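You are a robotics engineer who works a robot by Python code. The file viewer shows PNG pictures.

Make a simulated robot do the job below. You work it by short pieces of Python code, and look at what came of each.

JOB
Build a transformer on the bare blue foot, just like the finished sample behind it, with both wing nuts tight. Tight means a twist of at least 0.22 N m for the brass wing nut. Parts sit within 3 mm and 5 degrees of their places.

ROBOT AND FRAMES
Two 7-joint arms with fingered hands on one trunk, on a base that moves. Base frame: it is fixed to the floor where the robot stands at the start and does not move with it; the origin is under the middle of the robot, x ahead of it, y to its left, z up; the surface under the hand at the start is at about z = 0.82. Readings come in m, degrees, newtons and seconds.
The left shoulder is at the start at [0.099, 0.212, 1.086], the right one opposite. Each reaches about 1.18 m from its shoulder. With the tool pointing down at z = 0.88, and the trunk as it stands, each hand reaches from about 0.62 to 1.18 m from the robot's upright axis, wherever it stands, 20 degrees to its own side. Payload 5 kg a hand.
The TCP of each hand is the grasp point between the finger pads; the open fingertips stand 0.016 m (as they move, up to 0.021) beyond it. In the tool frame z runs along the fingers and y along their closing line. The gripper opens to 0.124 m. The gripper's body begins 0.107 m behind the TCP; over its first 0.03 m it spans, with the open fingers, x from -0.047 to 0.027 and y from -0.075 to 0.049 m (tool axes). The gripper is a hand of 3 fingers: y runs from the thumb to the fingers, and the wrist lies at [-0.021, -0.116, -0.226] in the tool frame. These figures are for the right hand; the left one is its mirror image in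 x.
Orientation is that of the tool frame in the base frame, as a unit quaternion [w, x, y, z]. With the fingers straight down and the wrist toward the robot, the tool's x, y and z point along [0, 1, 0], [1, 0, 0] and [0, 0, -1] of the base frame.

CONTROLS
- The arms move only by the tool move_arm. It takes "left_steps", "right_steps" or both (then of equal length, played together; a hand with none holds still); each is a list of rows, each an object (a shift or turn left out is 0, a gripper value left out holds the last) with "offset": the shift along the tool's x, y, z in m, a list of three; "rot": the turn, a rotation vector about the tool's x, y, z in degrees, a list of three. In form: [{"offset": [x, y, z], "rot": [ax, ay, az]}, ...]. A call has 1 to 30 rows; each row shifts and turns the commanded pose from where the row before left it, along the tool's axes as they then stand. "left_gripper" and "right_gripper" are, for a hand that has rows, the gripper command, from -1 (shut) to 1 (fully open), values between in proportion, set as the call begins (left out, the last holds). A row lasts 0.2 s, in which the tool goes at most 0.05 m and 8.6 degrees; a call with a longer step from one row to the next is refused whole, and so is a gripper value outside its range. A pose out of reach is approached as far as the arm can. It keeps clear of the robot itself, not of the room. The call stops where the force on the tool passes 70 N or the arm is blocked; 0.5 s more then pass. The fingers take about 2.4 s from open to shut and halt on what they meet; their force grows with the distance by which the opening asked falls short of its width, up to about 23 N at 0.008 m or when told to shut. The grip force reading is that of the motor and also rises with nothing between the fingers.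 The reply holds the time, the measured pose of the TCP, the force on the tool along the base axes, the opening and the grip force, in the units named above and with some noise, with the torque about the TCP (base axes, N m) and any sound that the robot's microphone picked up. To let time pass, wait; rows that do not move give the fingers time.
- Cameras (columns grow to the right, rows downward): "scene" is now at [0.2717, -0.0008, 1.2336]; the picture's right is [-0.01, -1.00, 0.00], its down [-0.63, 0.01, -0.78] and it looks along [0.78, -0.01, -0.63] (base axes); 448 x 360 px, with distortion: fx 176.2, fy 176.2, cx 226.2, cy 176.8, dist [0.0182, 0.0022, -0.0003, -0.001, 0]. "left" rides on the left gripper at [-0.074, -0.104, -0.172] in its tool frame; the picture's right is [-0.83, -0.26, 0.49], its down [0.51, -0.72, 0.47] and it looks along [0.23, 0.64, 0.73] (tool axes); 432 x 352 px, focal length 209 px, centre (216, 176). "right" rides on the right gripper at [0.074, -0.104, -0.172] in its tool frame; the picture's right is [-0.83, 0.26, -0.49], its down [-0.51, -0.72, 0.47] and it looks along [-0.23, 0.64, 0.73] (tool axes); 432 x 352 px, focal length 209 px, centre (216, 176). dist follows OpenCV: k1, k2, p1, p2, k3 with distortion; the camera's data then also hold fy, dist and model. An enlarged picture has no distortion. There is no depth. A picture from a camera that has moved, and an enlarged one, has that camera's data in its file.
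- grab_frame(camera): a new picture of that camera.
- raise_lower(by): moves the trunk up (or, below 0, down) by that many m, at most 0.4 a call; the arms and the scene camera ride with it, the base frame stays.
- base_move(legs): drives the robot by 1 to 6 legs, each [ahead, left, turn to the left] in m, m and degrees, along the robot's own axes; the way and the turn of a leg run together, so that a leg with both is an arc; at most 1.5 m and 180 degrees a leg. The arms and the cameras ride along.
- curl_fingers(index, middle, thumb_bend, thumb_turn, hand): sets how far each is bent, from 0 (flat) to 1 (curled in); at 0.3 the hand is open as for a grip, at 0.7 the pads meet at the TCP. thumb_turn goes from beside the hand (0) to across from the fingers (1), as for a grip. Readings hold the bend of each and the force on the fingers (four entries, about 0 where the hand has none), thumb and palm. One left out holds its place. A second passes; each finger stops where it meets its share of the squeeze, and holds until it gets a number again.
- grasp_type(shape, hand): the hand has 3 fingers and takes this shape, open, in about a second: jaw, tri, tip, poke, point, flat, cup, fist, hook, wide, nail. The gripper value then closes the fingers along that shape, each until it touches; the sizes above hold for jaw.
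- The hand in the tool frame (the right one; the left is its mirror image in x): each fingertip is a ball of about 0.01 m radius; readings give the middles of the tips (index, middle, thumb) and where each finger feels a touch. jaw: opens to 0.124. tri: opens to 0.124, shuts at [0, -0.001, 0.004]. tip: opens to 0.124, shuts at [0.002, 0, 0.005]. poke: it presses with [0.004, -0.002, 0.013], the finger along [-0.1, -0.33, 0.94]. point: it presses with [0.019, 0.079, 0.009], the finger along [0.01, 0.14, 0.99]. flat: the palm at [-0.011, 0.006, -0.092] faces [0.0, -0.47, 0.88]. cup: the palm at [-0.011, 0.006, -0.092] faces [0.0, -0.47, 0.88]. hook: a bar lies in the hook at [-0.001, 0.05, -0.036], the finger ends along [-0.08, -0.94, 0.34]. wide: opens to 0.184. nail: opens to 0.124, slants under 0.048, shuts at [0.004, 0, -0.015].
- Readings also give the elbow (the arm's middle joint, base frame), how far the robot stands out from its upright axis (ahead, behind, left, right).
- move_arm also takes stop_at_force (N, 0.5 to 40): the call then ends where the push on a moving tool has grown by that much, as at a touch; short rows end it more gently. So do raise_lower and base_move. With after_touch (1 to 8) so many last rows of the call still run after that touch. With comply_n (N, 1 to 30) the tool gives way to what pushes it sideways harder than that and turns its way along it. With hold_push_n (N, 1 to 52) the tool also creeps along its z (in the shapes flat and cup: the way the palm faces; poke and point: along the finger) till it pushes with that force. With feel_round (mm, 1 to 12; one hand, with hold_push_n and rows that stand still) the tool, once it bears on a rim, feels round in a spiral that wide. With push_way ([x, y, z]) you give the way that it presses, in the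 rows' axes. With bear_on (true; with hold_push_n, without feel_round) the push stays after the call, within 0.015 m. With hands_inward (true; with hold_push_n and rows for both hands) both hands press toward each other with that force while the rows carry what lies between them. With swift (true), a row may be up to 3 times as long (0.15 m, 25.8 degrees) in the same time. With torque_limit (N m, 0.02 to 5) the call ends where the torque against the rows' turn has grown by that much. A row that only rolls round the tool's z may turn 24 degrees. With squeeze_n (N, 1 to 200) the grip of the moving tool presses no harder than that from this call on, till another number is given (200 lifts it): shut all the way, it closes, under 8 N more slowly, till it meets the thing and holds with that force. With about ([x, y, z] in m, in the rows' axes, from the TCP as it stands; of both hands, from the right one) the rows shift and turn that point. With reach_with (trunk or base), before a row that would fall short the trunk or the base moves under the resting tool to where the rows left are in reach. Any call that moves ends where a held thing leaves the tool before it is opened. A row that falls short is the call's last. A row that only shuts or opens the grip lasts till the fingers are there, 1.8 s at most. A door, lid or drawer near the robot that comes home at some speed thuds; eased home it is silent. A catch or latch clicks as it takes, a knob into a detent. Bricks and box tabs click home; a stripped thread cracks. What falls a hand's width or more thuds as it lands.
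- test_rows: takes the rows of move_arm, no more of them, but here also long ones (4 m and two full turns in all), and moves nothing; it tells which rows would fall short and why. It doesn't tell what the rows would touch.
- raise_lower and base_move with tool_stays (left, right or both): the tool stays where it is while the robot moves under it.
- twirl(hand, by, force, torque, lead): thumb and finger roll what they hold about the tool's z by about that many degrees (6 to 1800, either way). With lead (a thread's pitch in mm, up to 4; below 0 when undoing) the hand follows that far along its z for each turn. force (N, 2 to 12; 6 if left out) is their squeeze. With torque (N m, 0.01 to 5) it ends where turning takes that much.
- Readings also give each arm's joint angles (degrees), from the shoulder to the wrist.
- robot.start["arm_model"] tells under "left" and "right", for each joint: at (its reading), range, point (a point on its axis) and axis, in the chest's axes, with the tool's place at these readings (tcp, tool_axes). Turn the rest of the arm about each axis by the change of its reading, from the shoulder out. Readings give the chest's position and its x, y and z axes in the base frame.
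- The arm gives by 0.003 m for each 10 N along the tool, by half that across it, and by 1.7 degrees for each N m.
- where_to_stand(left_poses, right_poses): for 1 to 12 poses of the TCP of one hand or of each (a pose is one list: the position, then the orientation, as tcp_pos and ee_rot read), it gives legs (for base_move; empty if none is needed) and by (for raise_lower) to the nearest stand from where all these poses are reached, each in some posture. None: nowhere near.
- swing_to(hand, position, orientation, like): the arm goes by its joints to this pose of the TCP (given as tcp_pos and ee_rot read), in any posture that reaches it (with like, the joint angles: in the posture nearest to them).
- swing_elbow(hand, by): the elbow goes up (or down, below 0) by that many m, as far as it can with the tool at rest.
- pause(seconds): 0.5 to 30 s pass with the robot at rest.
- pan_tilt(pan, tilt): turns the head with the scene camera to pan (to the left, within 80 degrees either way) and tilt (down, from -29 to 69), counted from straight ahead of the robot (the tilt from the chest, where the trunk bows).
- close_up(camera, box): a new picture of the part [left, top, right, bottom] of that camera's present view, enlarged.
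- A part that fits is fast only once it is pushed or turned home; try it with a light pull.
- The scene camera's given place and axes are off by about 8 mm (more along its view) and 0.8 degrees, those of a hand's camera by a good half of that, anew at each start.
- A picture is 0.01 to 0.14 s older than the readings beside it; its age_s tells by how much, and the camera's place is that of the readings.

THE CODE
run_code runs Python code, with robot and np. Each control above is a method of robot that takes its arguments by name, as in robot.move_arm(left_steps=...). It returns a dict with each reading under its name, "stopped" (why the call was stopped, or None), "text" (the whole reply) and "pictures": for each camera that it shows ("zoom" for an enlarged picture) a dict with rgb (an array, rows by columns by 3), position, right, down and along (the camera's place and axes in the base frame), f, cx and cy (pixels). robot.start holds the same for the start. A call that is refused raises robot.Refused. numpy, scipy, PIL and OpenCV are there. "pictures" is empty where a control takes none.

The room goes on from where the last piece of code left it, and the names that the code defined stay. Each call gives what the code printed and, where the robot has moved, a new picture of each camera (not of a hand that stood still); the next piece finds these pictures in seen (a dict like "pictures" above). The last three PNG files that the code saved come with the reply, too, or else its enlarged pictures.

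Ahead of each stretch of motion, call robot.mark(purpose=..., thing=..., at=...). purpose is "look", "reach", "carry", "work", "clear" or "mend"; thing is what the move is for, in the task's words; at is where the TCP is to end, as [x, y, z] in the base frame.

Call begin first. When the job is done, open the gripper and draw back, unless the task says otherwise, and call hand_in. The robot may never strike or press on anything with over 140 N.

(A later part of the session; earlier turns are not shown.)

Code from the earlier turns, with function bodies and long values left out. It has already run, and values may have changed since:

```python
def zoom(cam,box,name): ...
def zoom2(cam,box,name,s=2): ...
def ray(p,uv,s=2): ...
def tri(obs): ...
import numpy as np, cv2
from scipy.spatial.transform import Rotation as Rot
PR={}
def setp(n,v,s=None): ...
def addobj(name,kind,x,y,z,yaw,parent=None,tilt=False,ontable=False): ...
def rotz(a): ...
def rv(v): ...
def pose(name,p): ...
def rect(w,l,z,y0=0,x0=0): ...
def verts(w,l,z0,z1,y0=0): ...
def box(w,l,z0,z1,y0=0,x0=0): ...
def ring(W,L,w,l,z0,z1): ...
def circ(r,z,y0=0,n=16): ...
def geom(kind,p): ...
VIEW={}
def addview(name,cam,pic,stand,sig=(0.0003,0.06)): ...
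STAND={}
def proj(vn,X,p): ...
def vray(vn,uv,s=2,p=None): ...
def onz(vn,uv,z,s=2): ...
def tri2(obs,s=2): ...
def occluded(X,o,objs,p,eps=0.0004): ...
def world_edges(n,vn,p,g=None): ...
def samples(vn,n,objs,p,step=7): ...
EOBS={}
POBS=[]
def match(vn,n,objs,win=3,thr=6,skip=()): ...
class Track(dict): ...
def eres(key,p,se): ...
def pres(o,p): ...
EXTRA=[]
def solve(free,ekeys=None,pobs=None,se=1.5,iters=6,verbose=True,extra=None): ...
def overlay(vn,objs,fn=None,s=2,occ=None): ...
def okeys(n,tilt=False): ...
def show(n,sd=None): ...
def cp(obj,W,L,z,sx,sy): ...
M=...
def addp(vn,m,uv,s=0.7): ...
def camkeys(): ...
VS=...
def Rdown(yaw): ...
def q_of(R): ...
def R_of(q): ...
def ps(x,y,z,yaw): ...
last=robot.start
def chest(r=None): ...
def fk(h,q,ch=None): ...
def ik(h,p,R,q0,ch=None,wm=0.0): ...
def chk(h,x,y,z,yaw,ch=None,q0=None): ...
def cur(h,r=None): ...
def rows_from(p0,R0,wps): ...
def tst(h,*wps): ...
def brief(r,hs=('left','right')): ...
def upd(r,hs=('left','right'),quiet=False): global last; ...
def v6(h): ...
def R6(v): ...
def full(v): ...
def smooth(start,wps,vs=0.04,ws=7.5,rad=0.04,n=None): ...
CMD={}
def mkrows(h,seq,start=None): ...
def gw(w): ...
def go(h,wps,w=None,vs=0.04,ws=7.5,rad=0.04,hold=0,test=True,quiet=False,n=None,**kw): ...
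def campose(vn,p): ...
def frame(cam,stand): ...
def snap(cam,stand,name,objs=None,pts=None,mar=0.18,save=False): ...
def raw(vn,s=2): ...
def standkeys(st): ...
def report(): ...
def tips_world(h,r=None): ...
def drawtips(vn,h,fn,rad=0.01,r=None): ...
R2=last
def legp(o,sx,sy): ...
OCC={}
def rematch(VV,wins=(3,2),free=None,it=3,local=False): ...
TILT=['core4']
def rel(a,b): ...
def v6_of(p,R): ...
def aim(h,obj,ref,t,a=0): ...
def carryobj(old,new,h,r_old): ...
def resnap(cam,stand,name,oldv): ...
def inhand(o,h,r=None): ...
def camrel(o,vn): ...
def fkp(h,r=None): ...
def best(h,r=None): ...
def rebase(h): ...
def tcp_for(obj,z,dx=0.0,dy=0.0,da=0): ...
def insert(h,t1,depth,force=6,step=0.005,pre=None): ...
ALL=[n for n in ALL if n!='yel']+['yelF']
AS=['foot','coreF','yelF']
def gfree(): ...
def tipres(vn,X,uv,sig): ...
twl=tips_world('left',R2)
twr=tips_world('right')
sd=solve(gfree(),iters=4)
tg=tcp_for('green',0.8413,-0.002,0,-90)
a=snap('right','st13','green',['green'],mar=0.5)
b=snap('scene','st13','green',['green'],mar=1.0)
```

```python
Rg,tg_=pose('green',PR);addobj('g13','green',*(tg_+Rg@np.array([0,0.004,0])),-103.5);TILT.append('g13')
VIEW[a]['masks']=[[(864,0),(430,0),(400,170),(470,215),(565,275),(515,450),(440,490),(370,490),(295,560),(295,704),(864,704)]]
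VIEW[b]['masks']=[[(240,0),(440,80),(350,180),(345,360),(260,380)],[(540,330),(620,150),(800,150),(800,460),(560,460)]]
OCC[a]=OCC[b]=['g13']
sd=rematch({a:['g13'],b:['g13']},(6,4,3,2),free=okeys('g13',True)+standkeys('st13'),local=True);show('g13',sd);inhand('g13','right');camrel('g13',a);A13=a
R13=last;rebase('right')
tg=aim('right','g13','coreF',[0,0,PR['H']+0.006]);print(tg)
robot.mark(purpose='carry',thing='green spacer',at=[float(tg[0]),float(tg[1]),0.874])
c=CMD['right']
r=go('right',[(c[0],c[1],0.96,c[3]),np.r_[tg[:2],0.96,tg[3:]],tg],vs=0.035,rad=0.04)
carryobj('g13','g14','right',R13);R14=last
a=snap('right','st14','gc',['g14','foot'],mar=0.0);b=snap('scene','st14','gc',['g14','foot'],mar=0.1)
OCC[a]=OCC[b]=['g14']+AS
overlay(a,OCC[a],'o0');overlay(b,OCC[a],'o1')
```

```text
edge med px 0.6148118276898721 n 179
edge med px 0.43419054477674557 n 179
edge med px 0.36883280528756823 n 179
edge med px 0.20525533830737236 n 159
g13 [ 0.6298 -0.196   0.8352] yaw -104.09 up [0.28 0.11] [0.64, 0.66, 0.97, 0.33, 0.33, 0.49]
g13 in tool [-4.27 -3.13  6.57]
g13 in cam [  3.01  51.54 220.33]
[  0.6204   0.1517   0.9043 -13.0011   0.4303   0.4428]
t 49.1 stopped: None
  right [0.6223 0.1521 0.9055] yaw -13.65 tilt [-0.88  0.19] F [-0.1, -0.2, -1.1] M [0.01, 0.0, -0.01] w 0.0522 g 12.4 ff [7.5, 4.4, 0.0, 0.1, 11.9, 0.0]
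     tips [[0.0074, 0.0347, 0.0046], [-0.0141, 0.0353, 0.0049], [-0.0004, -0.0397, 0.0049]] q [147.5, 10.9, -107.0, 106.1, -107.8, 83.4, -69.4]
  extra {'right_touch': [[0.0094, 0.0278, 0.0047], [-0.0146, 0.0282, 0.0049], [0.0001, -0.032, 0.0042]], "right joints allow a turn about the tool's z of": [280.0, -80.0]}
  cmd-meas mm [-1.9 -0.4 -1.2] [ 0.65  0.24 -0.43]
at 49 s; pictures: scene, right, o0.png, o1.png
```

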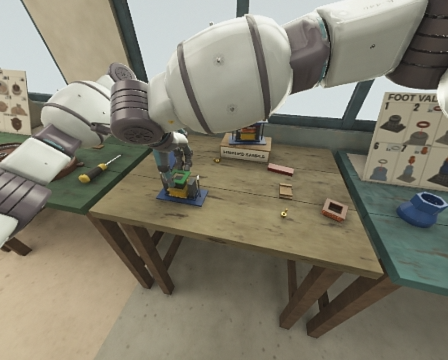

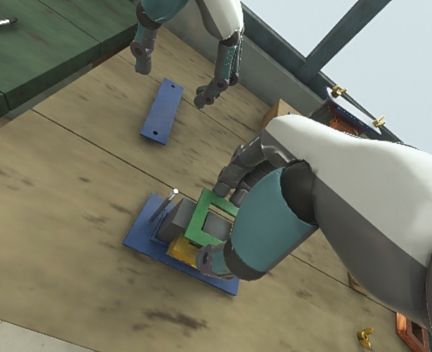

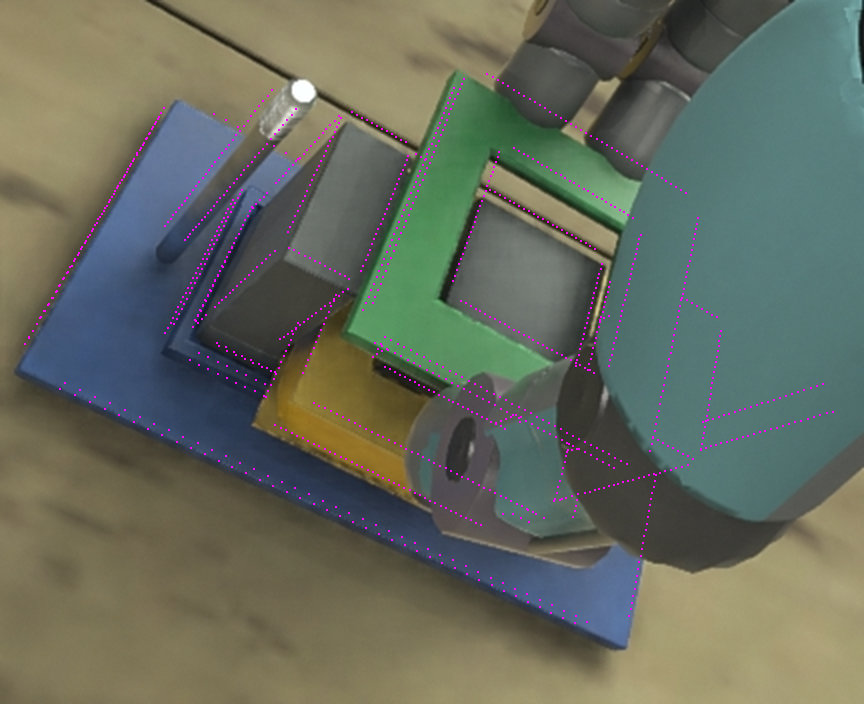

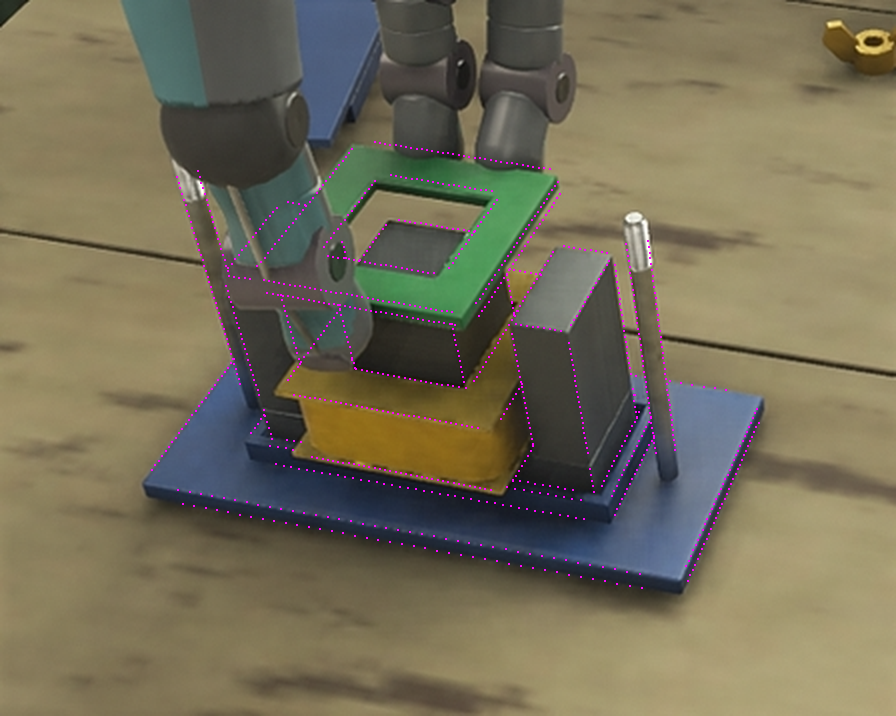

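```python
def dropobj(n):
    for k in list(EOBS):
        if k[1]==n: EOBS.pop(k)
    POBS[:]=[o for o in POBS if o[1]!=n]
    for v in VS: VS[v]=[x for x in VS[v] if x!=n]
dropobj('coreF')
VIEW[a]['masks']=[[(864,0),(520,0),(490,95),(560,135),(640,185),(595,345),(500,370),(440,385),(400,440),(430,545),(600,575),(700,580),(864,500)]]
VIEW[b]['masks']=[[(120,0),(310,0),(320,180),(375,310),(360,370),(290,370),(225,300),(200,180),(155,130)],[(380,0),(580,0),(550,175),(390,160)]]
for m,uv in ((cp('foot','fw','fl',['fh'],1,1),(174,100)),(cp('foot','fw','fl',['fh'],-1,1),(15,372)),(cp('foot','fw','fl',['fh'],-1,-1),(626,646)),(M['studL'],(302,92)),
  (cp('coreF','T','L',['H'],1,1),(345,123)),(cp('coreF','T','L',['H'],-1,1),(284,257)),(cp('g14','gW','gL',['gh'],1,1),(457,70)),(cp('g14','gW','gL',['gh'],-1,1),(343,330))): addp(a,m,uv,1.5)
fr=okeys('g14',True)+standkeys('st14')+['coreF.x','coreF.y','coreF.a','yelF.x','yelF.y','yelF.a','yelF.z']
solve(fr,ekeys=[],pobs=[o for o in POBS if o[0]==a]) if False else None
solve(standkeys('st14'),ekeys=[],pobs=[o for o in POBS if o[0]==a and o[1]=='foot'])
sd=rematch({a:OCC[a],b:OCC[a]},(5,4,3,2),free=fr,local=True)
rel('coreF','foot');rel('yelF','coreF');rel('g14','coreF');show('g14',sd);camrel('g14',a);print({k:round(PR[k]*(1000 if k[-2]=='t' else 1),2) for k in standkeys('st14')})
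overlay(a,OCC[a],'o0');overlay(b,OCC[a],'o1')
```

```text
pt rms 0.682870159847006
edge med px 0.4251277426531454 n 824
pt rms 1.0613544918805367
edge med px 0.3449346601091076 n 837
pt rms 0.9102175818432653
edge med px 0.3223336412081619 n 842
pt rms 0.7874433200434849
edge med px 0.2999138691786021 n 838
pt rms 0.7402211694423456
coreF in foot [-0.42  0.47  7.35] rot [ 0.    0.   -0.14]
yelF in coreF [-0.84  0.69 15.43] rot [ 0.    0.   -0.22]
g14 in coreF [ 3.21  3.39 67.94] rot [-1.21  0.23 -0.99]
g14 [0.6193 0.151  0.8968] yaw -14.46 up [0.51 1.12] [0.24, 0.22, 0.29, 0.29, 0.7, 0.44]
g14 in cam [  2.37  51.   220.78]
{'st14.right.t0': -0.28, 'st14.right.r0': 0.18, 'st14.right.t1': -1.13, 'st14.right.r1': -0.05, 'st14.right.t2': 0.03, 'st14.right.r2': -0.03, 'st14.scene.t0': -0.05, 'st14.scene.r0': -0.0, 'st14.scene.t1': 0.04, 'st14.scene.r1': 0.01, 'st14.scene.t2': 0.15, 'st14.scene.r2': 0.02}
at 49 s; pictures: o0.png, o1.png
```

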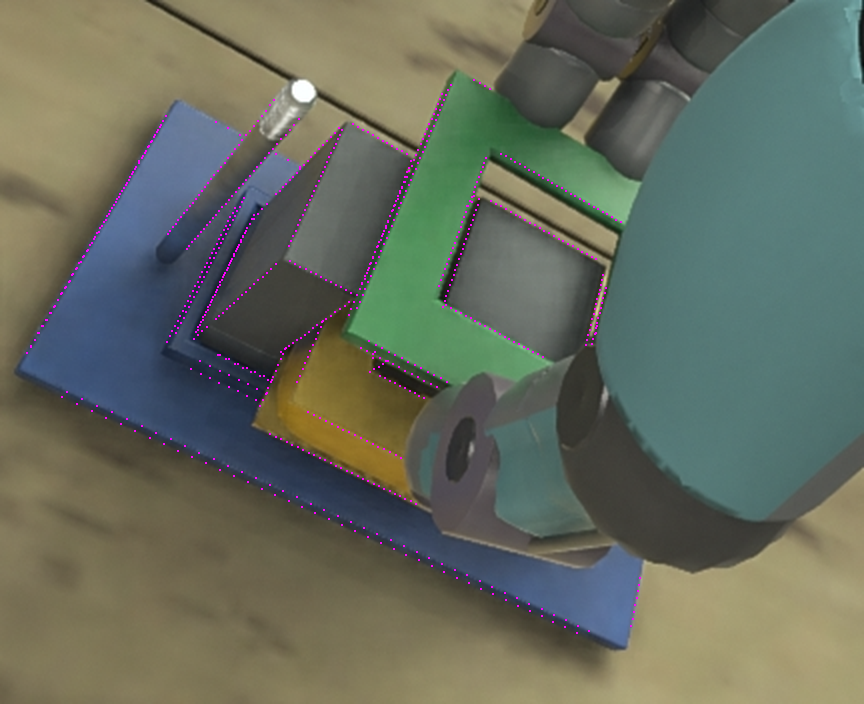

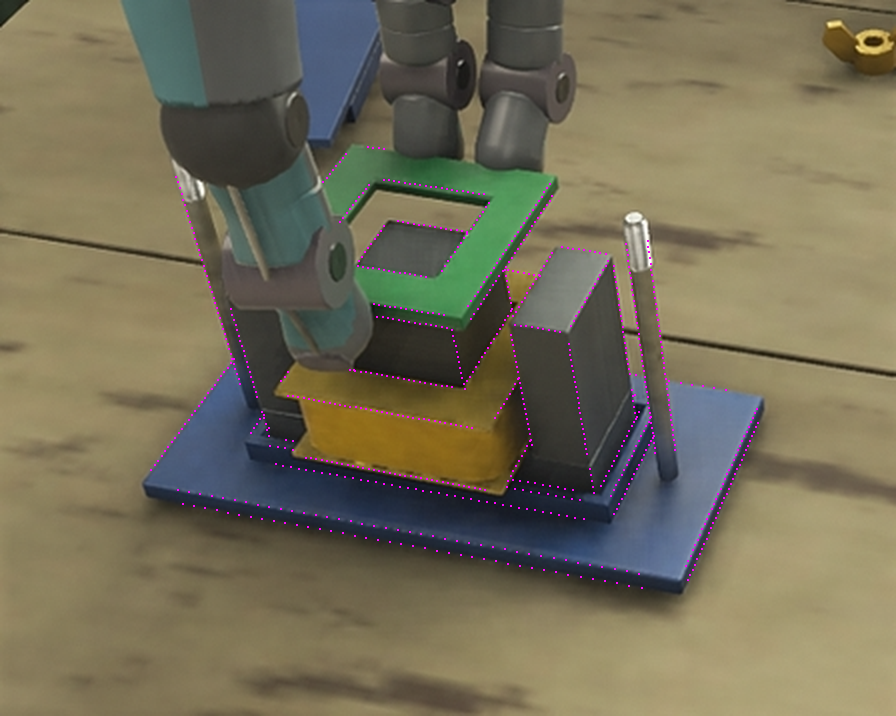

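```python
def refit(h,old,new,r_old,st,va,vb,shift=(0,0),wins=(5,4,3,2),ref='coreF',others=None):
    carryobj(old,new,h,r_old)
    a=resnap(h,st,'x',va);b=resnap('scene',st,'x',vb)
    VIEW[b]['masks']=[[(x+shift[0],y+shift[1]) for x,y in m] for m in VIEW[vb].get('masks',[])]
    oth=others or AS
    OCC[a]=OCC[b]=[new]+oth
    rematch({a:oth,b:oth},(6,4),free=standkeys(st),local=True)
    # held part keeps its place in the hand camera
    Rc0,tc0=campose(va,PR);Rc1,tc1=campose(a,PR);Ro,to=pose(old,PR);Q=Rc1@Rc0.T;R=Q@Ro;t=tc1+Q@(to-tc0)
    yaw=np.degrees(np.arctan2(R[1,0],R[0,0]));e=np.degrees(Rot.from_matrix(rotz(-yaw)@R).as_rotvec())
    for k,v in zip(okeys(new,True),[*t,yaw,e[0],e[1]]): PR[k]=float(v)
    sd=rematch({a:OCC[a],b:OCC[a]},wins[-2:],free=okeys(new,True)+standkeys(st),local=True)
    rel(new,ref);camrel(new,a)
    overlay(a,OCC[a],'o0');overlay(b,OCC[a],'o1');return a,b
t1=aim('right','g14','coreF',[0,0,PR['H']+0.0025]);print(t1-CMD['right'])
r=go('right',[t1],n=2,test=False)
a,b=refit('right','g14','g15',R14,'st15',a,b,(8,14));R15=last
```

```text
[-0.004  -0.0027 -0.0032  0.9974  1.1241 -0.4869]
t 49.8 stopped: None
  right [0.6185 0.1492 0.9017] yaw -12.42 tilt [-0.24  1.58] F [0.3, 0.3, -0.3] M [-0.01, -0.05, 0.0] w 0.0522 g 11.7 ff [7.5, 4.4, 0.1, 0.1, 11.8, 0.0]
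     tips [[0.0074, 0.0347, 0.0046], [-0.0141, 0.0353, 0.0049], [-0.0004, -0.0397, 0.0049]] q [147.2, 12.1, -107.1, 108.0, -109.6, 82.1, -68.6]
  extra {'right_touch': [[0.009, 0.0283, 0.005], [-0.0152, 0.0274, 0.0049], [-0.0003, -0.032, 0.0033]], "right joints allow a turn about the tool's z of": [280.0, -80.0]}
  cmd-meas mm [-2.1 -0.1 -0.5] [ 0.42 -0.02 -0.28]
edge med px 0.7212036573051347 n 704
edge med px 0.3422597523384366 n 687
edge med px 0.3193455007158389 n 818
edge med px 0.28693881487085665 n 787
g15 in coreF [-0.75  0.3  64.36] rot [0.58 0.14 0.31]
g15 in cam [  2.26  51.   221.54]
at 50 s; pictures: scene, right, o0.png, o1.png
```

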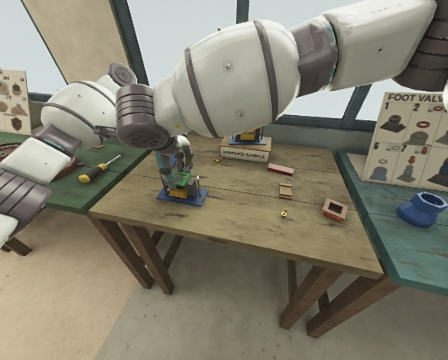

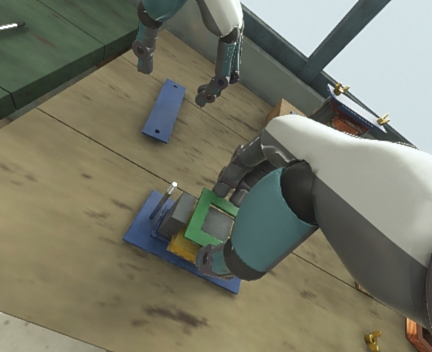

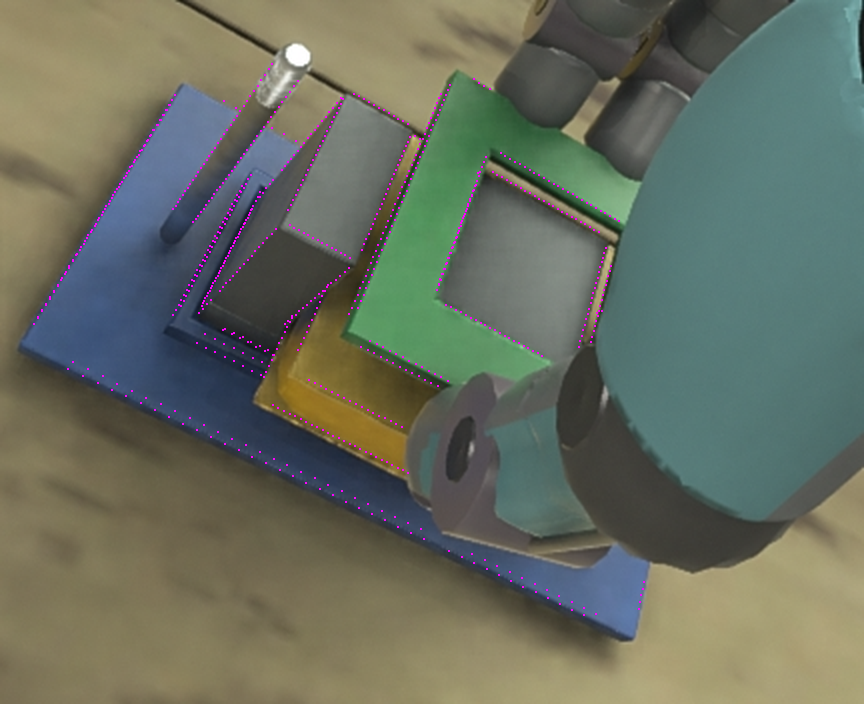

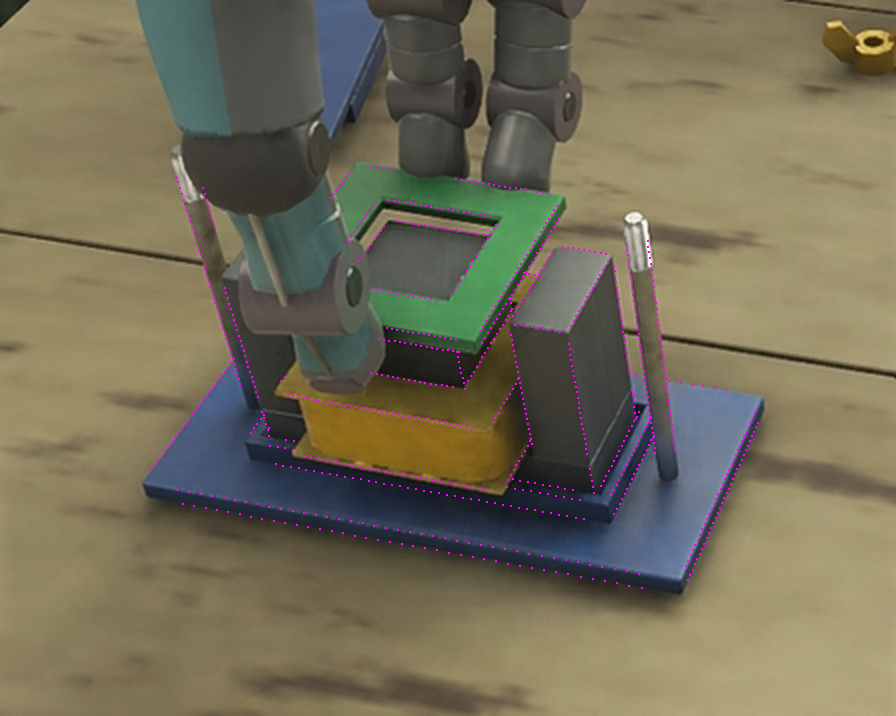

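```python
t1=CMD['right'].copy();t1[:3]+=pose('coreF',PR)[0]@np.array([0.0004,-0.0002,-0.001])
z0=best('right')[2]
r=insert('right',t1,0.027,4);print('went',z0-best('right')[2])
a,b=refit('right','g15','g16',R15,'st16',a,b,(15,62));R16=last
```

```text
t 52.0 stopped: stopped in row 7 (right hand): the force on the tool changed by as much as was asked; the commanded pose now lies on the row's line, as far along as the tool got
  right [0.618  0.1474 0.8748] yaw -12.42 tilt [-0.24  1.58] F [-0.3, -0.4, 0.7] M [-0.02, -0.03, -0.04] w 0.0522 g 11.7 ff [7.2, 5.0, 0.0, 0.0, 12.2, 0.1]
     tips [[0.0074, 0.0347, 0.0046], [-0.0141, 0.0353, 0.0049], [-0.0004, -0.0397, 0.0049]] q [145.3, 11.7, -108.4, 108.2, -111.8, 81.5, -67.2]
  extra {'right_touch': [[0.0077, 0.0281, 0.0049], [-0.0152, 0.0286, 0.0055], [0.0005, -0.0318, 0.004]], "right joints allow a turn about the tool's z of": [280.0, -80.0], 'stopped in row 7 (right hand)': "the force on the tool changed by as much as was asked; the commanded pose now lies on the row's line, as far along as the tool got"}
fk [0.6174 0.1493 0.8761] best [0.6179 0.1479 0.875 ]
went 0.026940903670026106
edge med px 0.6663920136294754 n 653
edge med px 0.3560499096883122 n 634
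edge med px 0.2870479135211095 n 708
edge med px 0.26763946564868873 n 707
g16 in coreF [-0.4  -0.01 38.67] rot [0.55 0.3  0.66]
g16 in cam [  2.41  51.13 220.41]
at 52 s; pictures: scene, right, o0.png, o1.png
```

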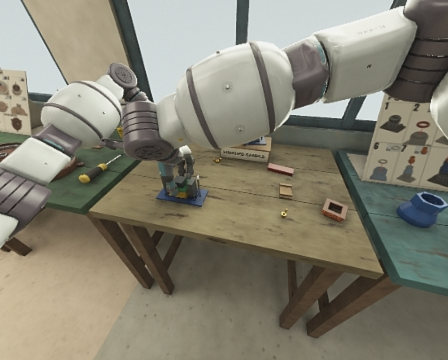

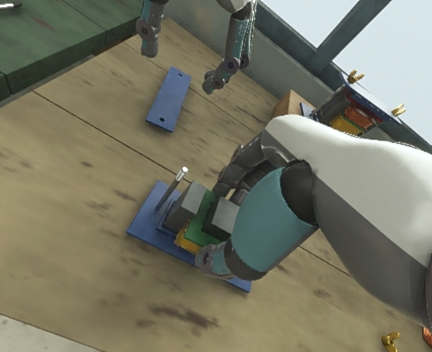

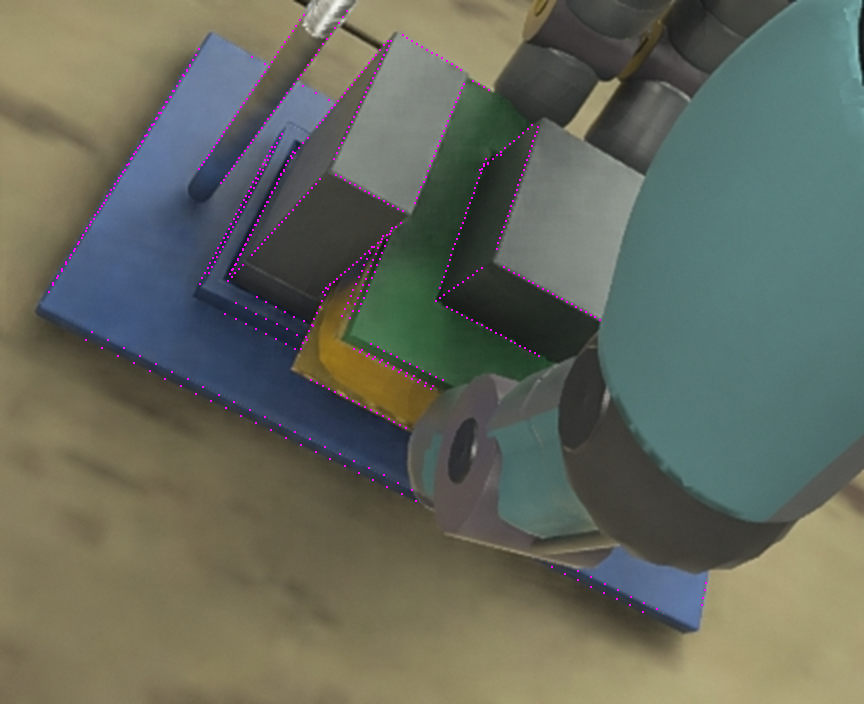

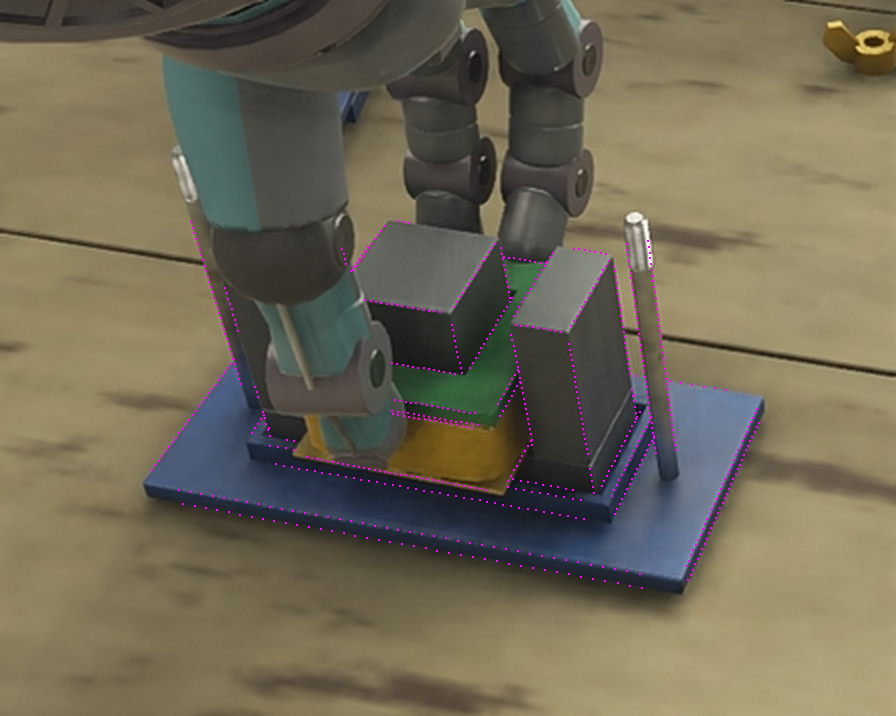

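```python
robot.mark(purpose='clear',thing='green spacer',at=[0.618,0.148,0.95])
r=go('right',[CMD['right']],w=0.084,n=1,test=False,quiet=True)
c=CMD['right'];tg=tcp_for('cop',0.868,-0.002)
robot.mark(purpose='reach',thing='copper coil',at=tg[:3].tolist())
r=go('right',[np.r_[c[:2],0.965,c[3:]],(tg[0],tg[1],0.95,tg[3]),tg],vs=0.042,rad=0.04)
addobj('greenF','green',-0.0004,0,0.0383,0,parent='coreF');AS=AS+['greenF'];ALL=[n for n in ALL if n!='green']+['greenF']
a=snap('right','st17','cop',['cop'],mar=0.3);b=snap('scene','st17','cf',AS,mar=0.1);n2=snap('right','st17','nut2',['nut2'],mar=1.5)
overlay(a,['cop'],'o0');overlay(b,AS,'o1');overlay(n2,['nut2'],'o2')
```

```text
t 57.1 stopped: None
  right [ 0.5423 -0.3205  0.8688] yaw -36.25 tilt [0. 0.] F [-0.6, -0.4, 0.8] M [-0.02, 0.02, 0.03] w 0.085 g 0.1 ff [0.0, 0.1, 0.1, 0.1, 0.0, 0.1]
     tips [[0.0086, 0.0513, 0.0045], [-0.0159, 0.0512, 0.0057], [-0.0003, -0.0534, 0.0037]] q [144.1, 69.8, -110.1, 135.1, -124.1, 91.1, -77.7]
  extra {"right joints allow a turn about the tool's z of": [270.0, -70.0]}
  cmd-meas mm [ 0.9 -0.7 -0.8] [-0.06  0.    0.  ]
at 57 s; pictures: scene, right, o0.png, o1.png, o2.png
```

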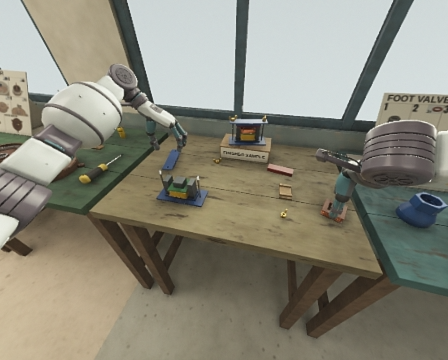

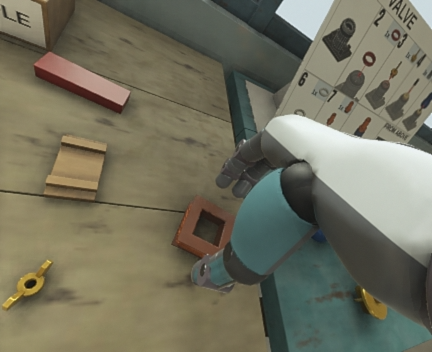

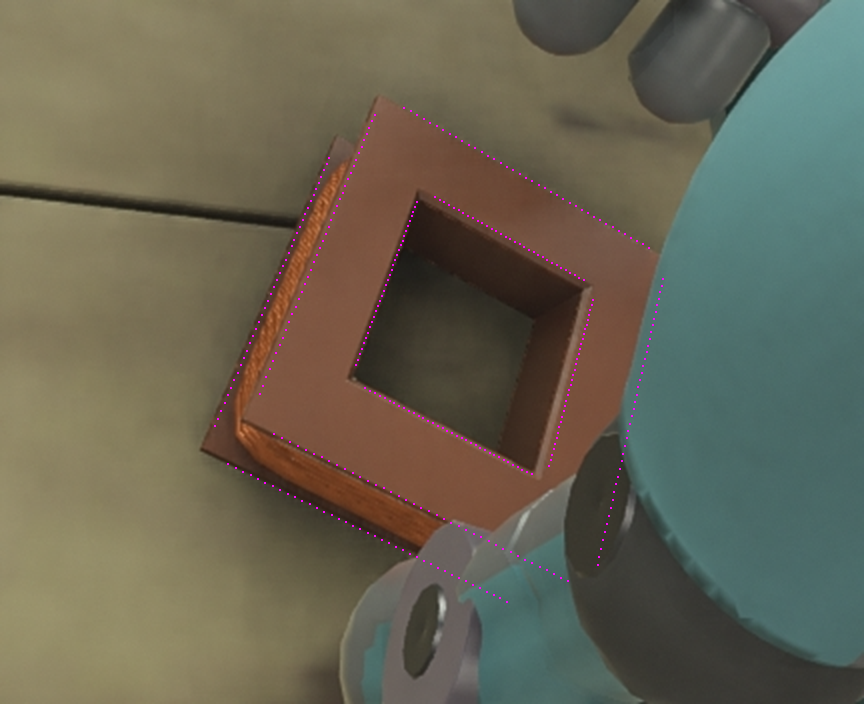

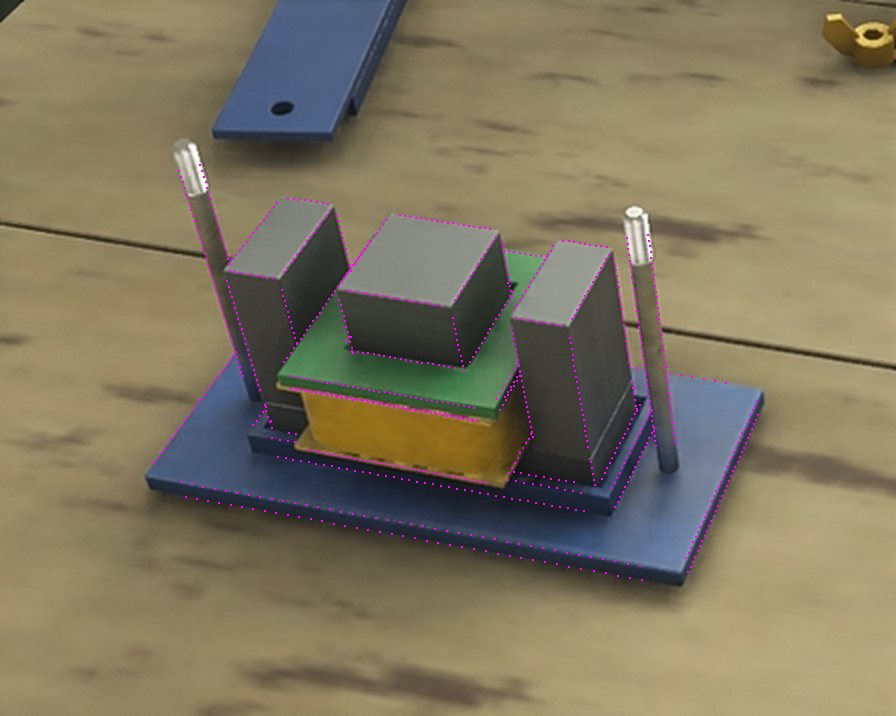

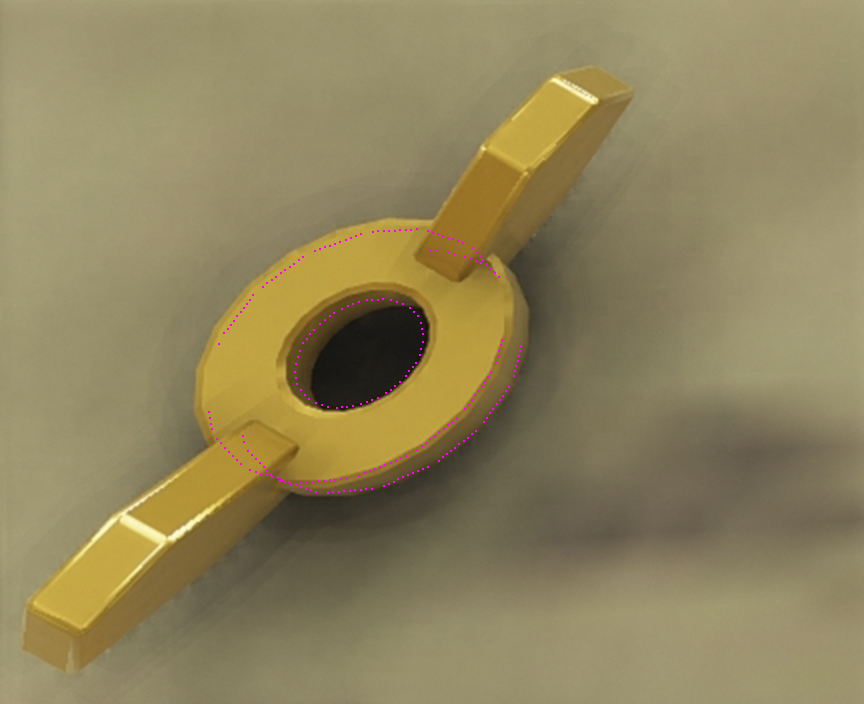

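```python
VIEW[a]['masks']=[[(864,0),(700,160),(620,420),(565,480),(440,520),(335,640),(335,704),(864,704)]];VS[a]=['cop'];N2=n2
rematch({a:['cop']},(3,2),free=standkeys('st17'),local=True)
rebase('right')
tg=tcp_for('cop',0.8390,-0.002,-0.002)
robot.mark(purpose='reach',thing='copper coil',at=tg[:3].tolist())
r=go('right',[tg],vs=0.02,quiet=True)
r=go('right',[CMD['right']],w=0,n=1,test=False,squeeze_n=16)
Rg,tg_=pose('cop',PR);addobj('c18','cop',*tg_,-36.3);TILT.append('c18')
a=snap('right','st18','cop',['c18'],mar=0.5)
overlay(a,['c18'],'o0')
```

```text
edge med px 0.9852812497743533 n 156
edge med px 0.21591508686361735 n 156
t 60.1 stopped: None
  right [ 0.5459 -0.3239  0.8397] yaw -36.25 tilt [0.1  0.05] F [0.4, -0.4, -0.8] M [0.0, -0.02, 0.02] w 0.0557 g 11.0 ff [1.6, 0.1, 0.0, 0.0, 1.2, 0.0]
     tips [[0.0077, 0.0333, 0.0063], [-0.015, 0.0361, 0.0048], [0.0005, -0.0441, 0.0039]] q [144.2, 69.5, -113.8, 134.7, -126.8, 88.7, -76.2]
  extra {'left_mean force': [0.12, -0.09, 0.07], 'right_mean force': [0.11, -0.07, 0.12], 'right_touch': [[0.0079, 0.0254, 0.0065], None, [0.0004, -0.0339, 0.0038]], "right joints allow a turn about the tool's z of": [270.0, -70.0]}
  cmd-meas mm [-1.   1.5 -0.7] [-0.06 -0.05  0.1 ]
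at 60 s; pictures: scene, right, o0.png
```

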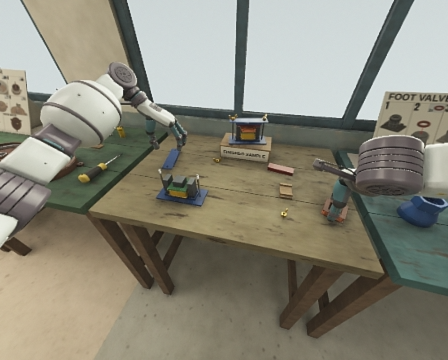

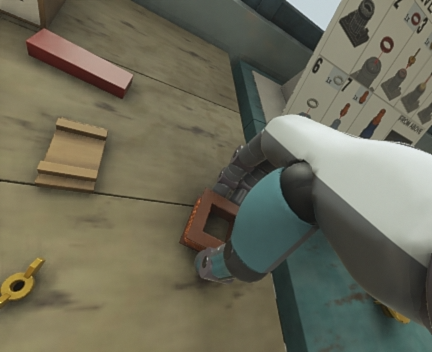

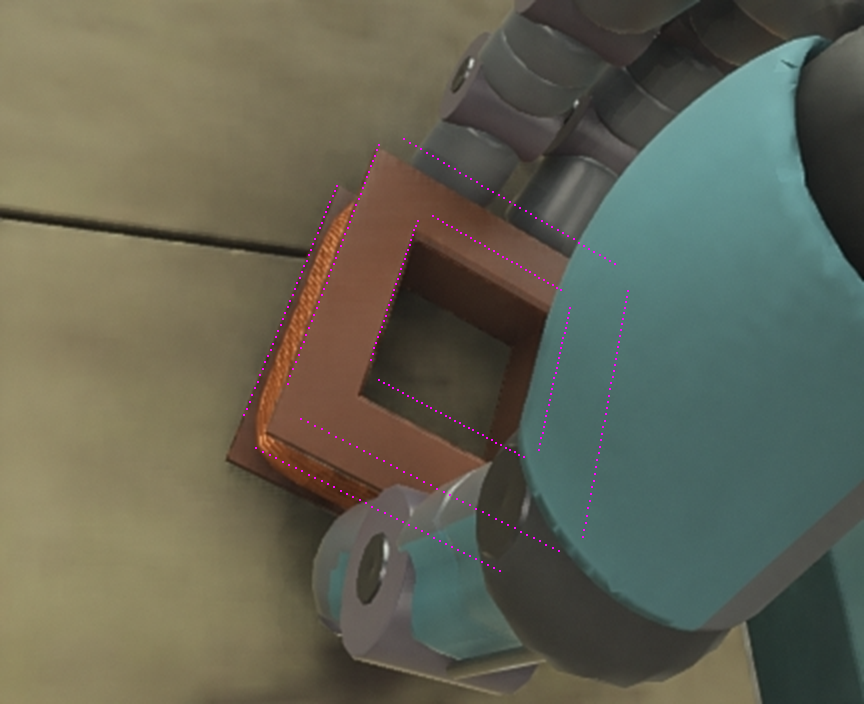

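```python
r=go('right',[CMD['right']],w=0,n=3,test=False,squeeze_n=16)
a=snap('right','st19','cop',['c18'],mar=0.5)
overlay(a,['c18'],'o0')
```

```text
t 60.8 stopped: None
  right [ 0.5457 -0.3237  0.8393] yaw -36.25 tilt [0. 0.] F [-0.4, -0.8, 0.1] M [-0.03, 0.05, 0.04] w 0.0534 g 16.1 ff [10.3, 5.9, 0.1, 0.0, 16.5, 0.1]
     tips [[0.0094, 0.0342, 0.0045], [-0.0153, 0.0335, 0.0047], [-0.0003, -0.0405, 0.0038]] q [144.2, 69.5, -113.9, 134.7, -126.7, 88.7, -76.2]
  extra {'left_mean force': [-0.29, 0.15, 0.01], 'right_mean force': [-0.36, 0.0, -0.15], 'right_touch': [[0.0084, 0.0267, 0.0053], [-0.0156, 0.0278, 0.0049], [-0.0007, -0.0333, 0.0041]], "right joints allow a turn about the tool's z of": [270.0, -70.0]}
  cmd-meas mm [-0.8  1.3 -0.3] [-0.06  0.    0.  ]
at 61 s; pictures: scene, o0.png
```

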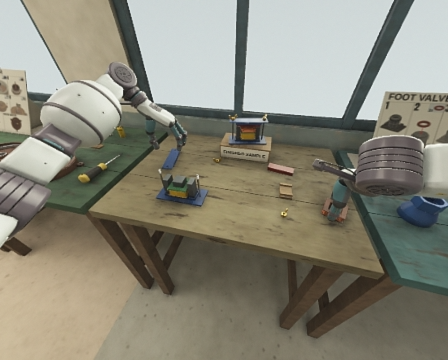

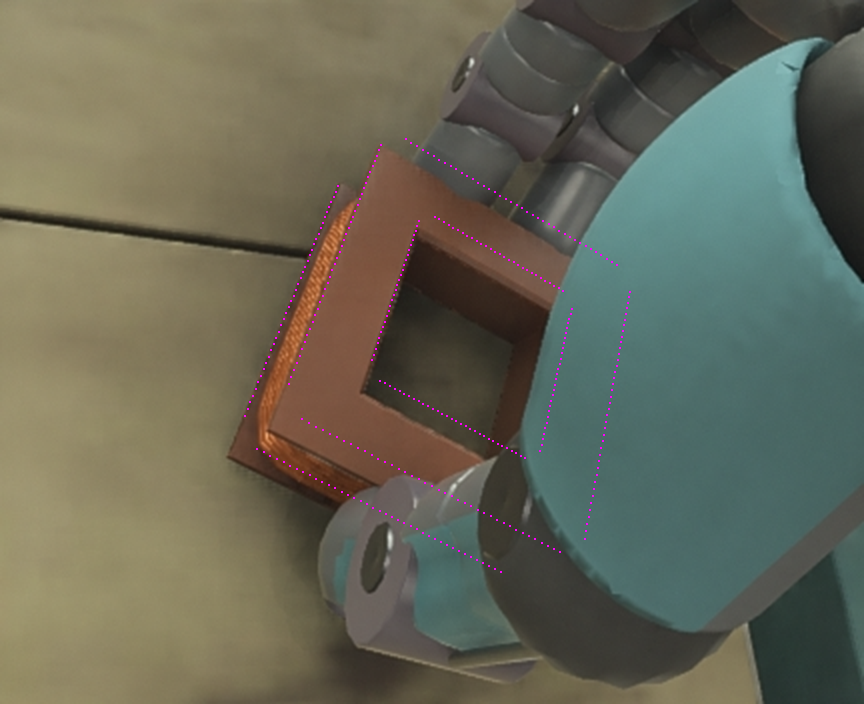

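```python
inhand('g16','right',R16);inhand('g15','right',R15);inhand('g14','right',R14)
VIEW[a]['masks']=[[(864,0),(430,0),(410,165),(470,205),(570,260),(520,440),(440,480),(370,470),(310,540),(310,704),(864,704)]]
for m,uv in ((cp('c18','cW','cL',['ch'],1,1),(381,143)),(cp('c18','cW','cL',['ch'],-1,1),(268,429)),(cp('c18','cW','cL',[],-1,1),(227,457)),(cp('c18','cw','cl',['ch'],1,1),(417,226)),(cp('c18','cw','cl',['ch'],-1,1),(359,393))): addp(a,m,uv,1.0)
PR['c18.z']=PR['zt'];OCC[a]=['c18']
solve(['c18.x','c18.y','c18.a'],ekeys=[],pobs=[o for o in POBS if o[0]==a])
sd=rematch({a:['c18']},(3,2),free=['c18.x','c18.y','c18.a'],local=True);show('c18',sd);inhand('c18','right');camrel('c18',a);A19=a
R19=last;rebase('right')
tg=aim('right','c18','coreF',[-0.0015,-0.0015,PR['H']+0.005]);print(tg)
robot.mark(purpose='carry',thing='copper coil',at=[float(tg[0]),float(tg[1]),0.889])
c=CMD['right']
r=go('right',[(c[0],c[1],0.955,c[3]),np.r_[tg[:2],0.965,tg[3:]],tg],vs=0.04,rad=0.04)
carryobj('c18','c20','right',R19);R20=last
a=snap('right','st20','gc',['c20','foot'],mar=0.0);b=snap('scene','st20','gc',['c20','foot'],mar=0.1)
OCC[a]=OCC[b]=['c20']+AS
overlay(a,OCC[a],'o0');overlay(b,OCC[a],'o1')
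```

```text
g16 in tool [ 0.28 -3.15  7.34]
g15 in tool [-1.31 -3.58  8.52]
g14 in tool [-1.78 -2.56  8.77]
pt rms 0.3539250951358932
edge med px 0.3018390422017712 n 90
pt rms 0.36689434564014806
edge med px 0.3146476459514531 n 89
pt rms 0.37216668481490967
c18 [ 0.5392 -0.3203  0.8215] yaw -36.47 up [0. 0.] [0.1, 0.09, 0.0, 0.23, 0.0, 0.0]
c18 in tool [-1.11 -7.23 17.82]
c18 in cam [ -2.62  56.33 225.47]
[  0.6212   0.1466   0.9138 -13.255    0.       0.    ]
t 64.9 stopped: None
  right [0.6202 0.1501 0.9109] yaw -13.23 tilt [ 0.14 -0.18] F [0.1, -0.3, -2.1] M [-0.02, 0.03, 0.01] w 0.0533 g 15.7 ff [10.4, 5.7, 0.1, 0.0, 16.1, 0.0]
     tips [[0.0094, 0.0342, 0.0045], [-0.0153, 0.0335, 0.0047], [-0.0003, -0.0405, 0.0038]] q [142.5, 12.4, -101.4, 106.8, -112.2, 89.2, -71.3]
  extra {'right_touch': [[0.0097, 0.0267, 0.0051], [-0.0162, 0.0265, 0.0048], [-0.0001, -0.033, 0.0041]], "right joints allow a turn about the tool's z of": [280.0, -80.0]}
  cmd-meas mm [ 1.  -3.5  2.9] [-0.02  0.18  0.14]
at 65 s; pictures: scene, right, o0.png, o1.png
```

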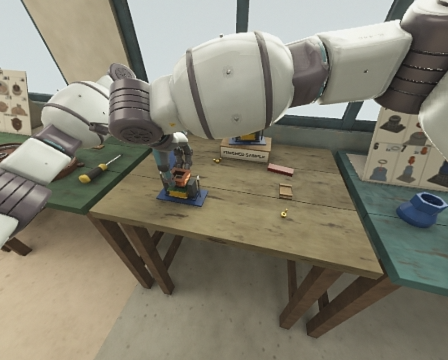

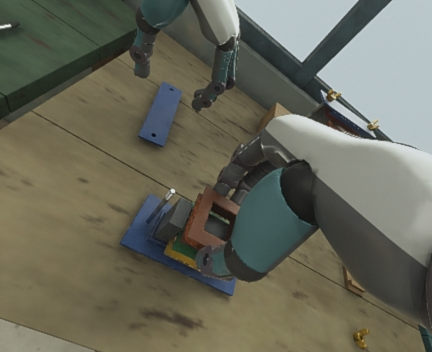

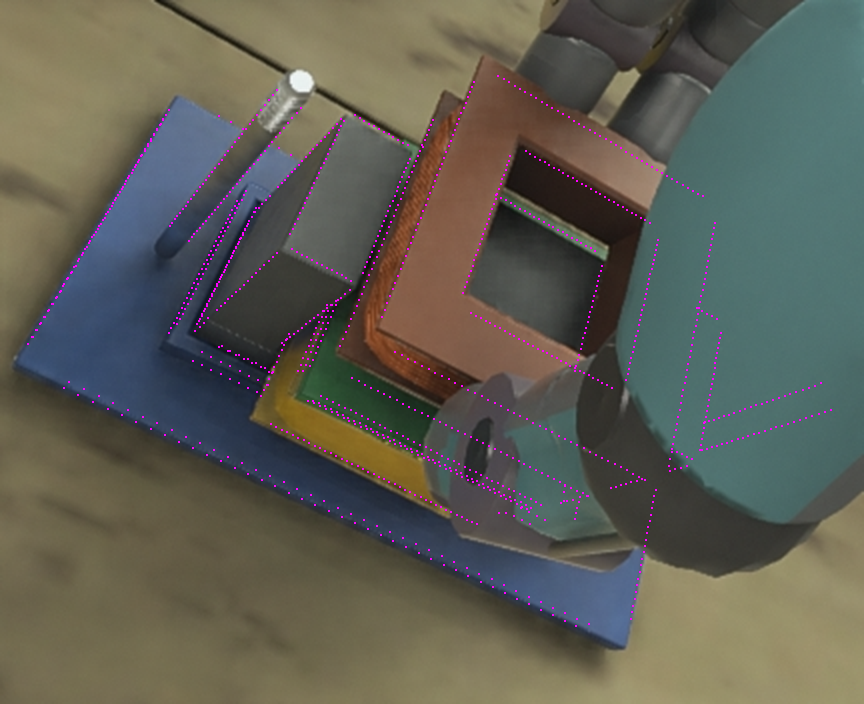

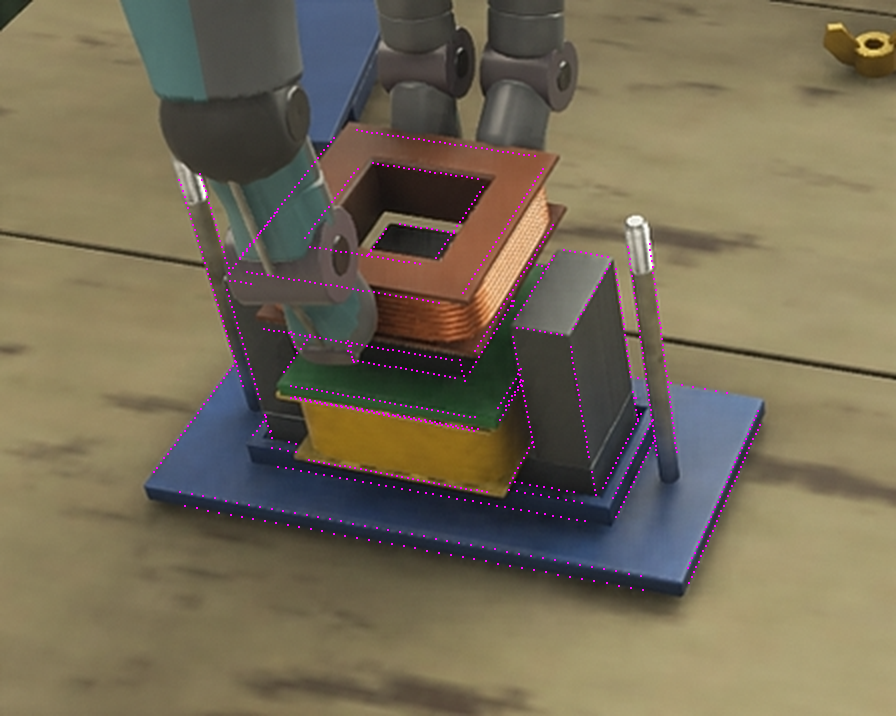

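```python
VIEW[a]['masks']=[[(864,0),(700,120),(665,165),(615,340),(520,370),(460,385),(418,440),(445,545),(600,575),(700,580),(864,500)]]
VIEW[b]['masks']=[[(120,0),(310,0),(320,180),(380,310),(360,370),(290,370),(225,300),(200,180),(155,130)]]
for m,uv in ((cp('c20','cW','cL',['ch'],1,1),(483,56)),(cp('c20','cW','cL',['ch'],-1,1),(377,328)),(cp('c20','cW','cL',[],-1,1),(337,354)),(cp('c20','cw','cl',['ch'],1,1),(518,137)),(cp('c20','cw','cl',['ch'],-1,1),(464,293))): addp(a,m,uv,1.5)
for m,uv in ((cp('c20','cW','cL',['ch'],1,1),(348,123)),(cp('c20','cW','cL',['ch'],1,-1),(560,155)),(cp('c20','cW','cL',['ch'],-1,-1),(470,300)),(cp('c20','cW','cL',[],-1,-1),(477,357))): addp(b,m,uv,1.5)
rematch({a:AS,b:AS},(5,3),free=standkeys('st20'),local=True)
solve(okeys('c20',True),ekeys=[],pobs=[o for o in POBS if o[0] in(a,b)])
sd=rematch({a:OCC[a],b:OCC[a]},(3,2),free=okeys('c20',True)+standkeys('st20')+['greenF.x','greenF.y','greenF.a'],local=True)
rel('c20','coreF');rel('greenF','coreF');show('c20',sd);camrel('c20',a);inhand('c20','right');print({k:round(PR[k]*(1000 if k[-2]=='t' else 1),2) for k in standkeys('st20')})
overlay(a,OCC[a],'o0');overlay(b,OCC[a],'o1')
```

```text
edge med px 0.46466540428450026 n 736
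pt rms 2.6300368164608883
edge med px 0.3060278180512561 n 686
pt rms 2.5688326115197553
pt rms 0.6526066475339359
edge med px 0.34270430629628584 n 867
pt rms 0.5972848017906739
edge med px 0.30898058023958325 n 832
pt rms 0.5955335635578783
c20 in coreF [ 0.7   1.16 62.98] rot [ 0.3  -0.62  0.63]
greenF in coreF [ 0.06 -0.03 38.3 ] rot [0.   0.   1.16]
c20 [0.6163 0.1494 0.8918] yaw -12.84 up [-0.67 -0.15] [0.23, 0.19, 0.24, 0.26, 0.39, 0.34]
c20 in cam [ -2.7   56.79 229.44]
c20 in tool [-1.5  -3.7  19.08]
{'st20.right.t0': 0.22, 'st20.right.r0': -0.06, 'st20.right.t1': -0.02, 'st20.right.r1': -0.02, 'st20.right.t2': 0.02, 'st20.right.r2': -0.03, 'st20.scene.t0': -0.12, 'st20.scene.r0': 0.0, 'st20.scene.t1': 0.1, 'st20.scene.r1': 0.02, 'st20.scene.t2': 0.25, 'st20.scene.r2': -0.01}
at 65 s; pictures: o0.png, o1.png
```

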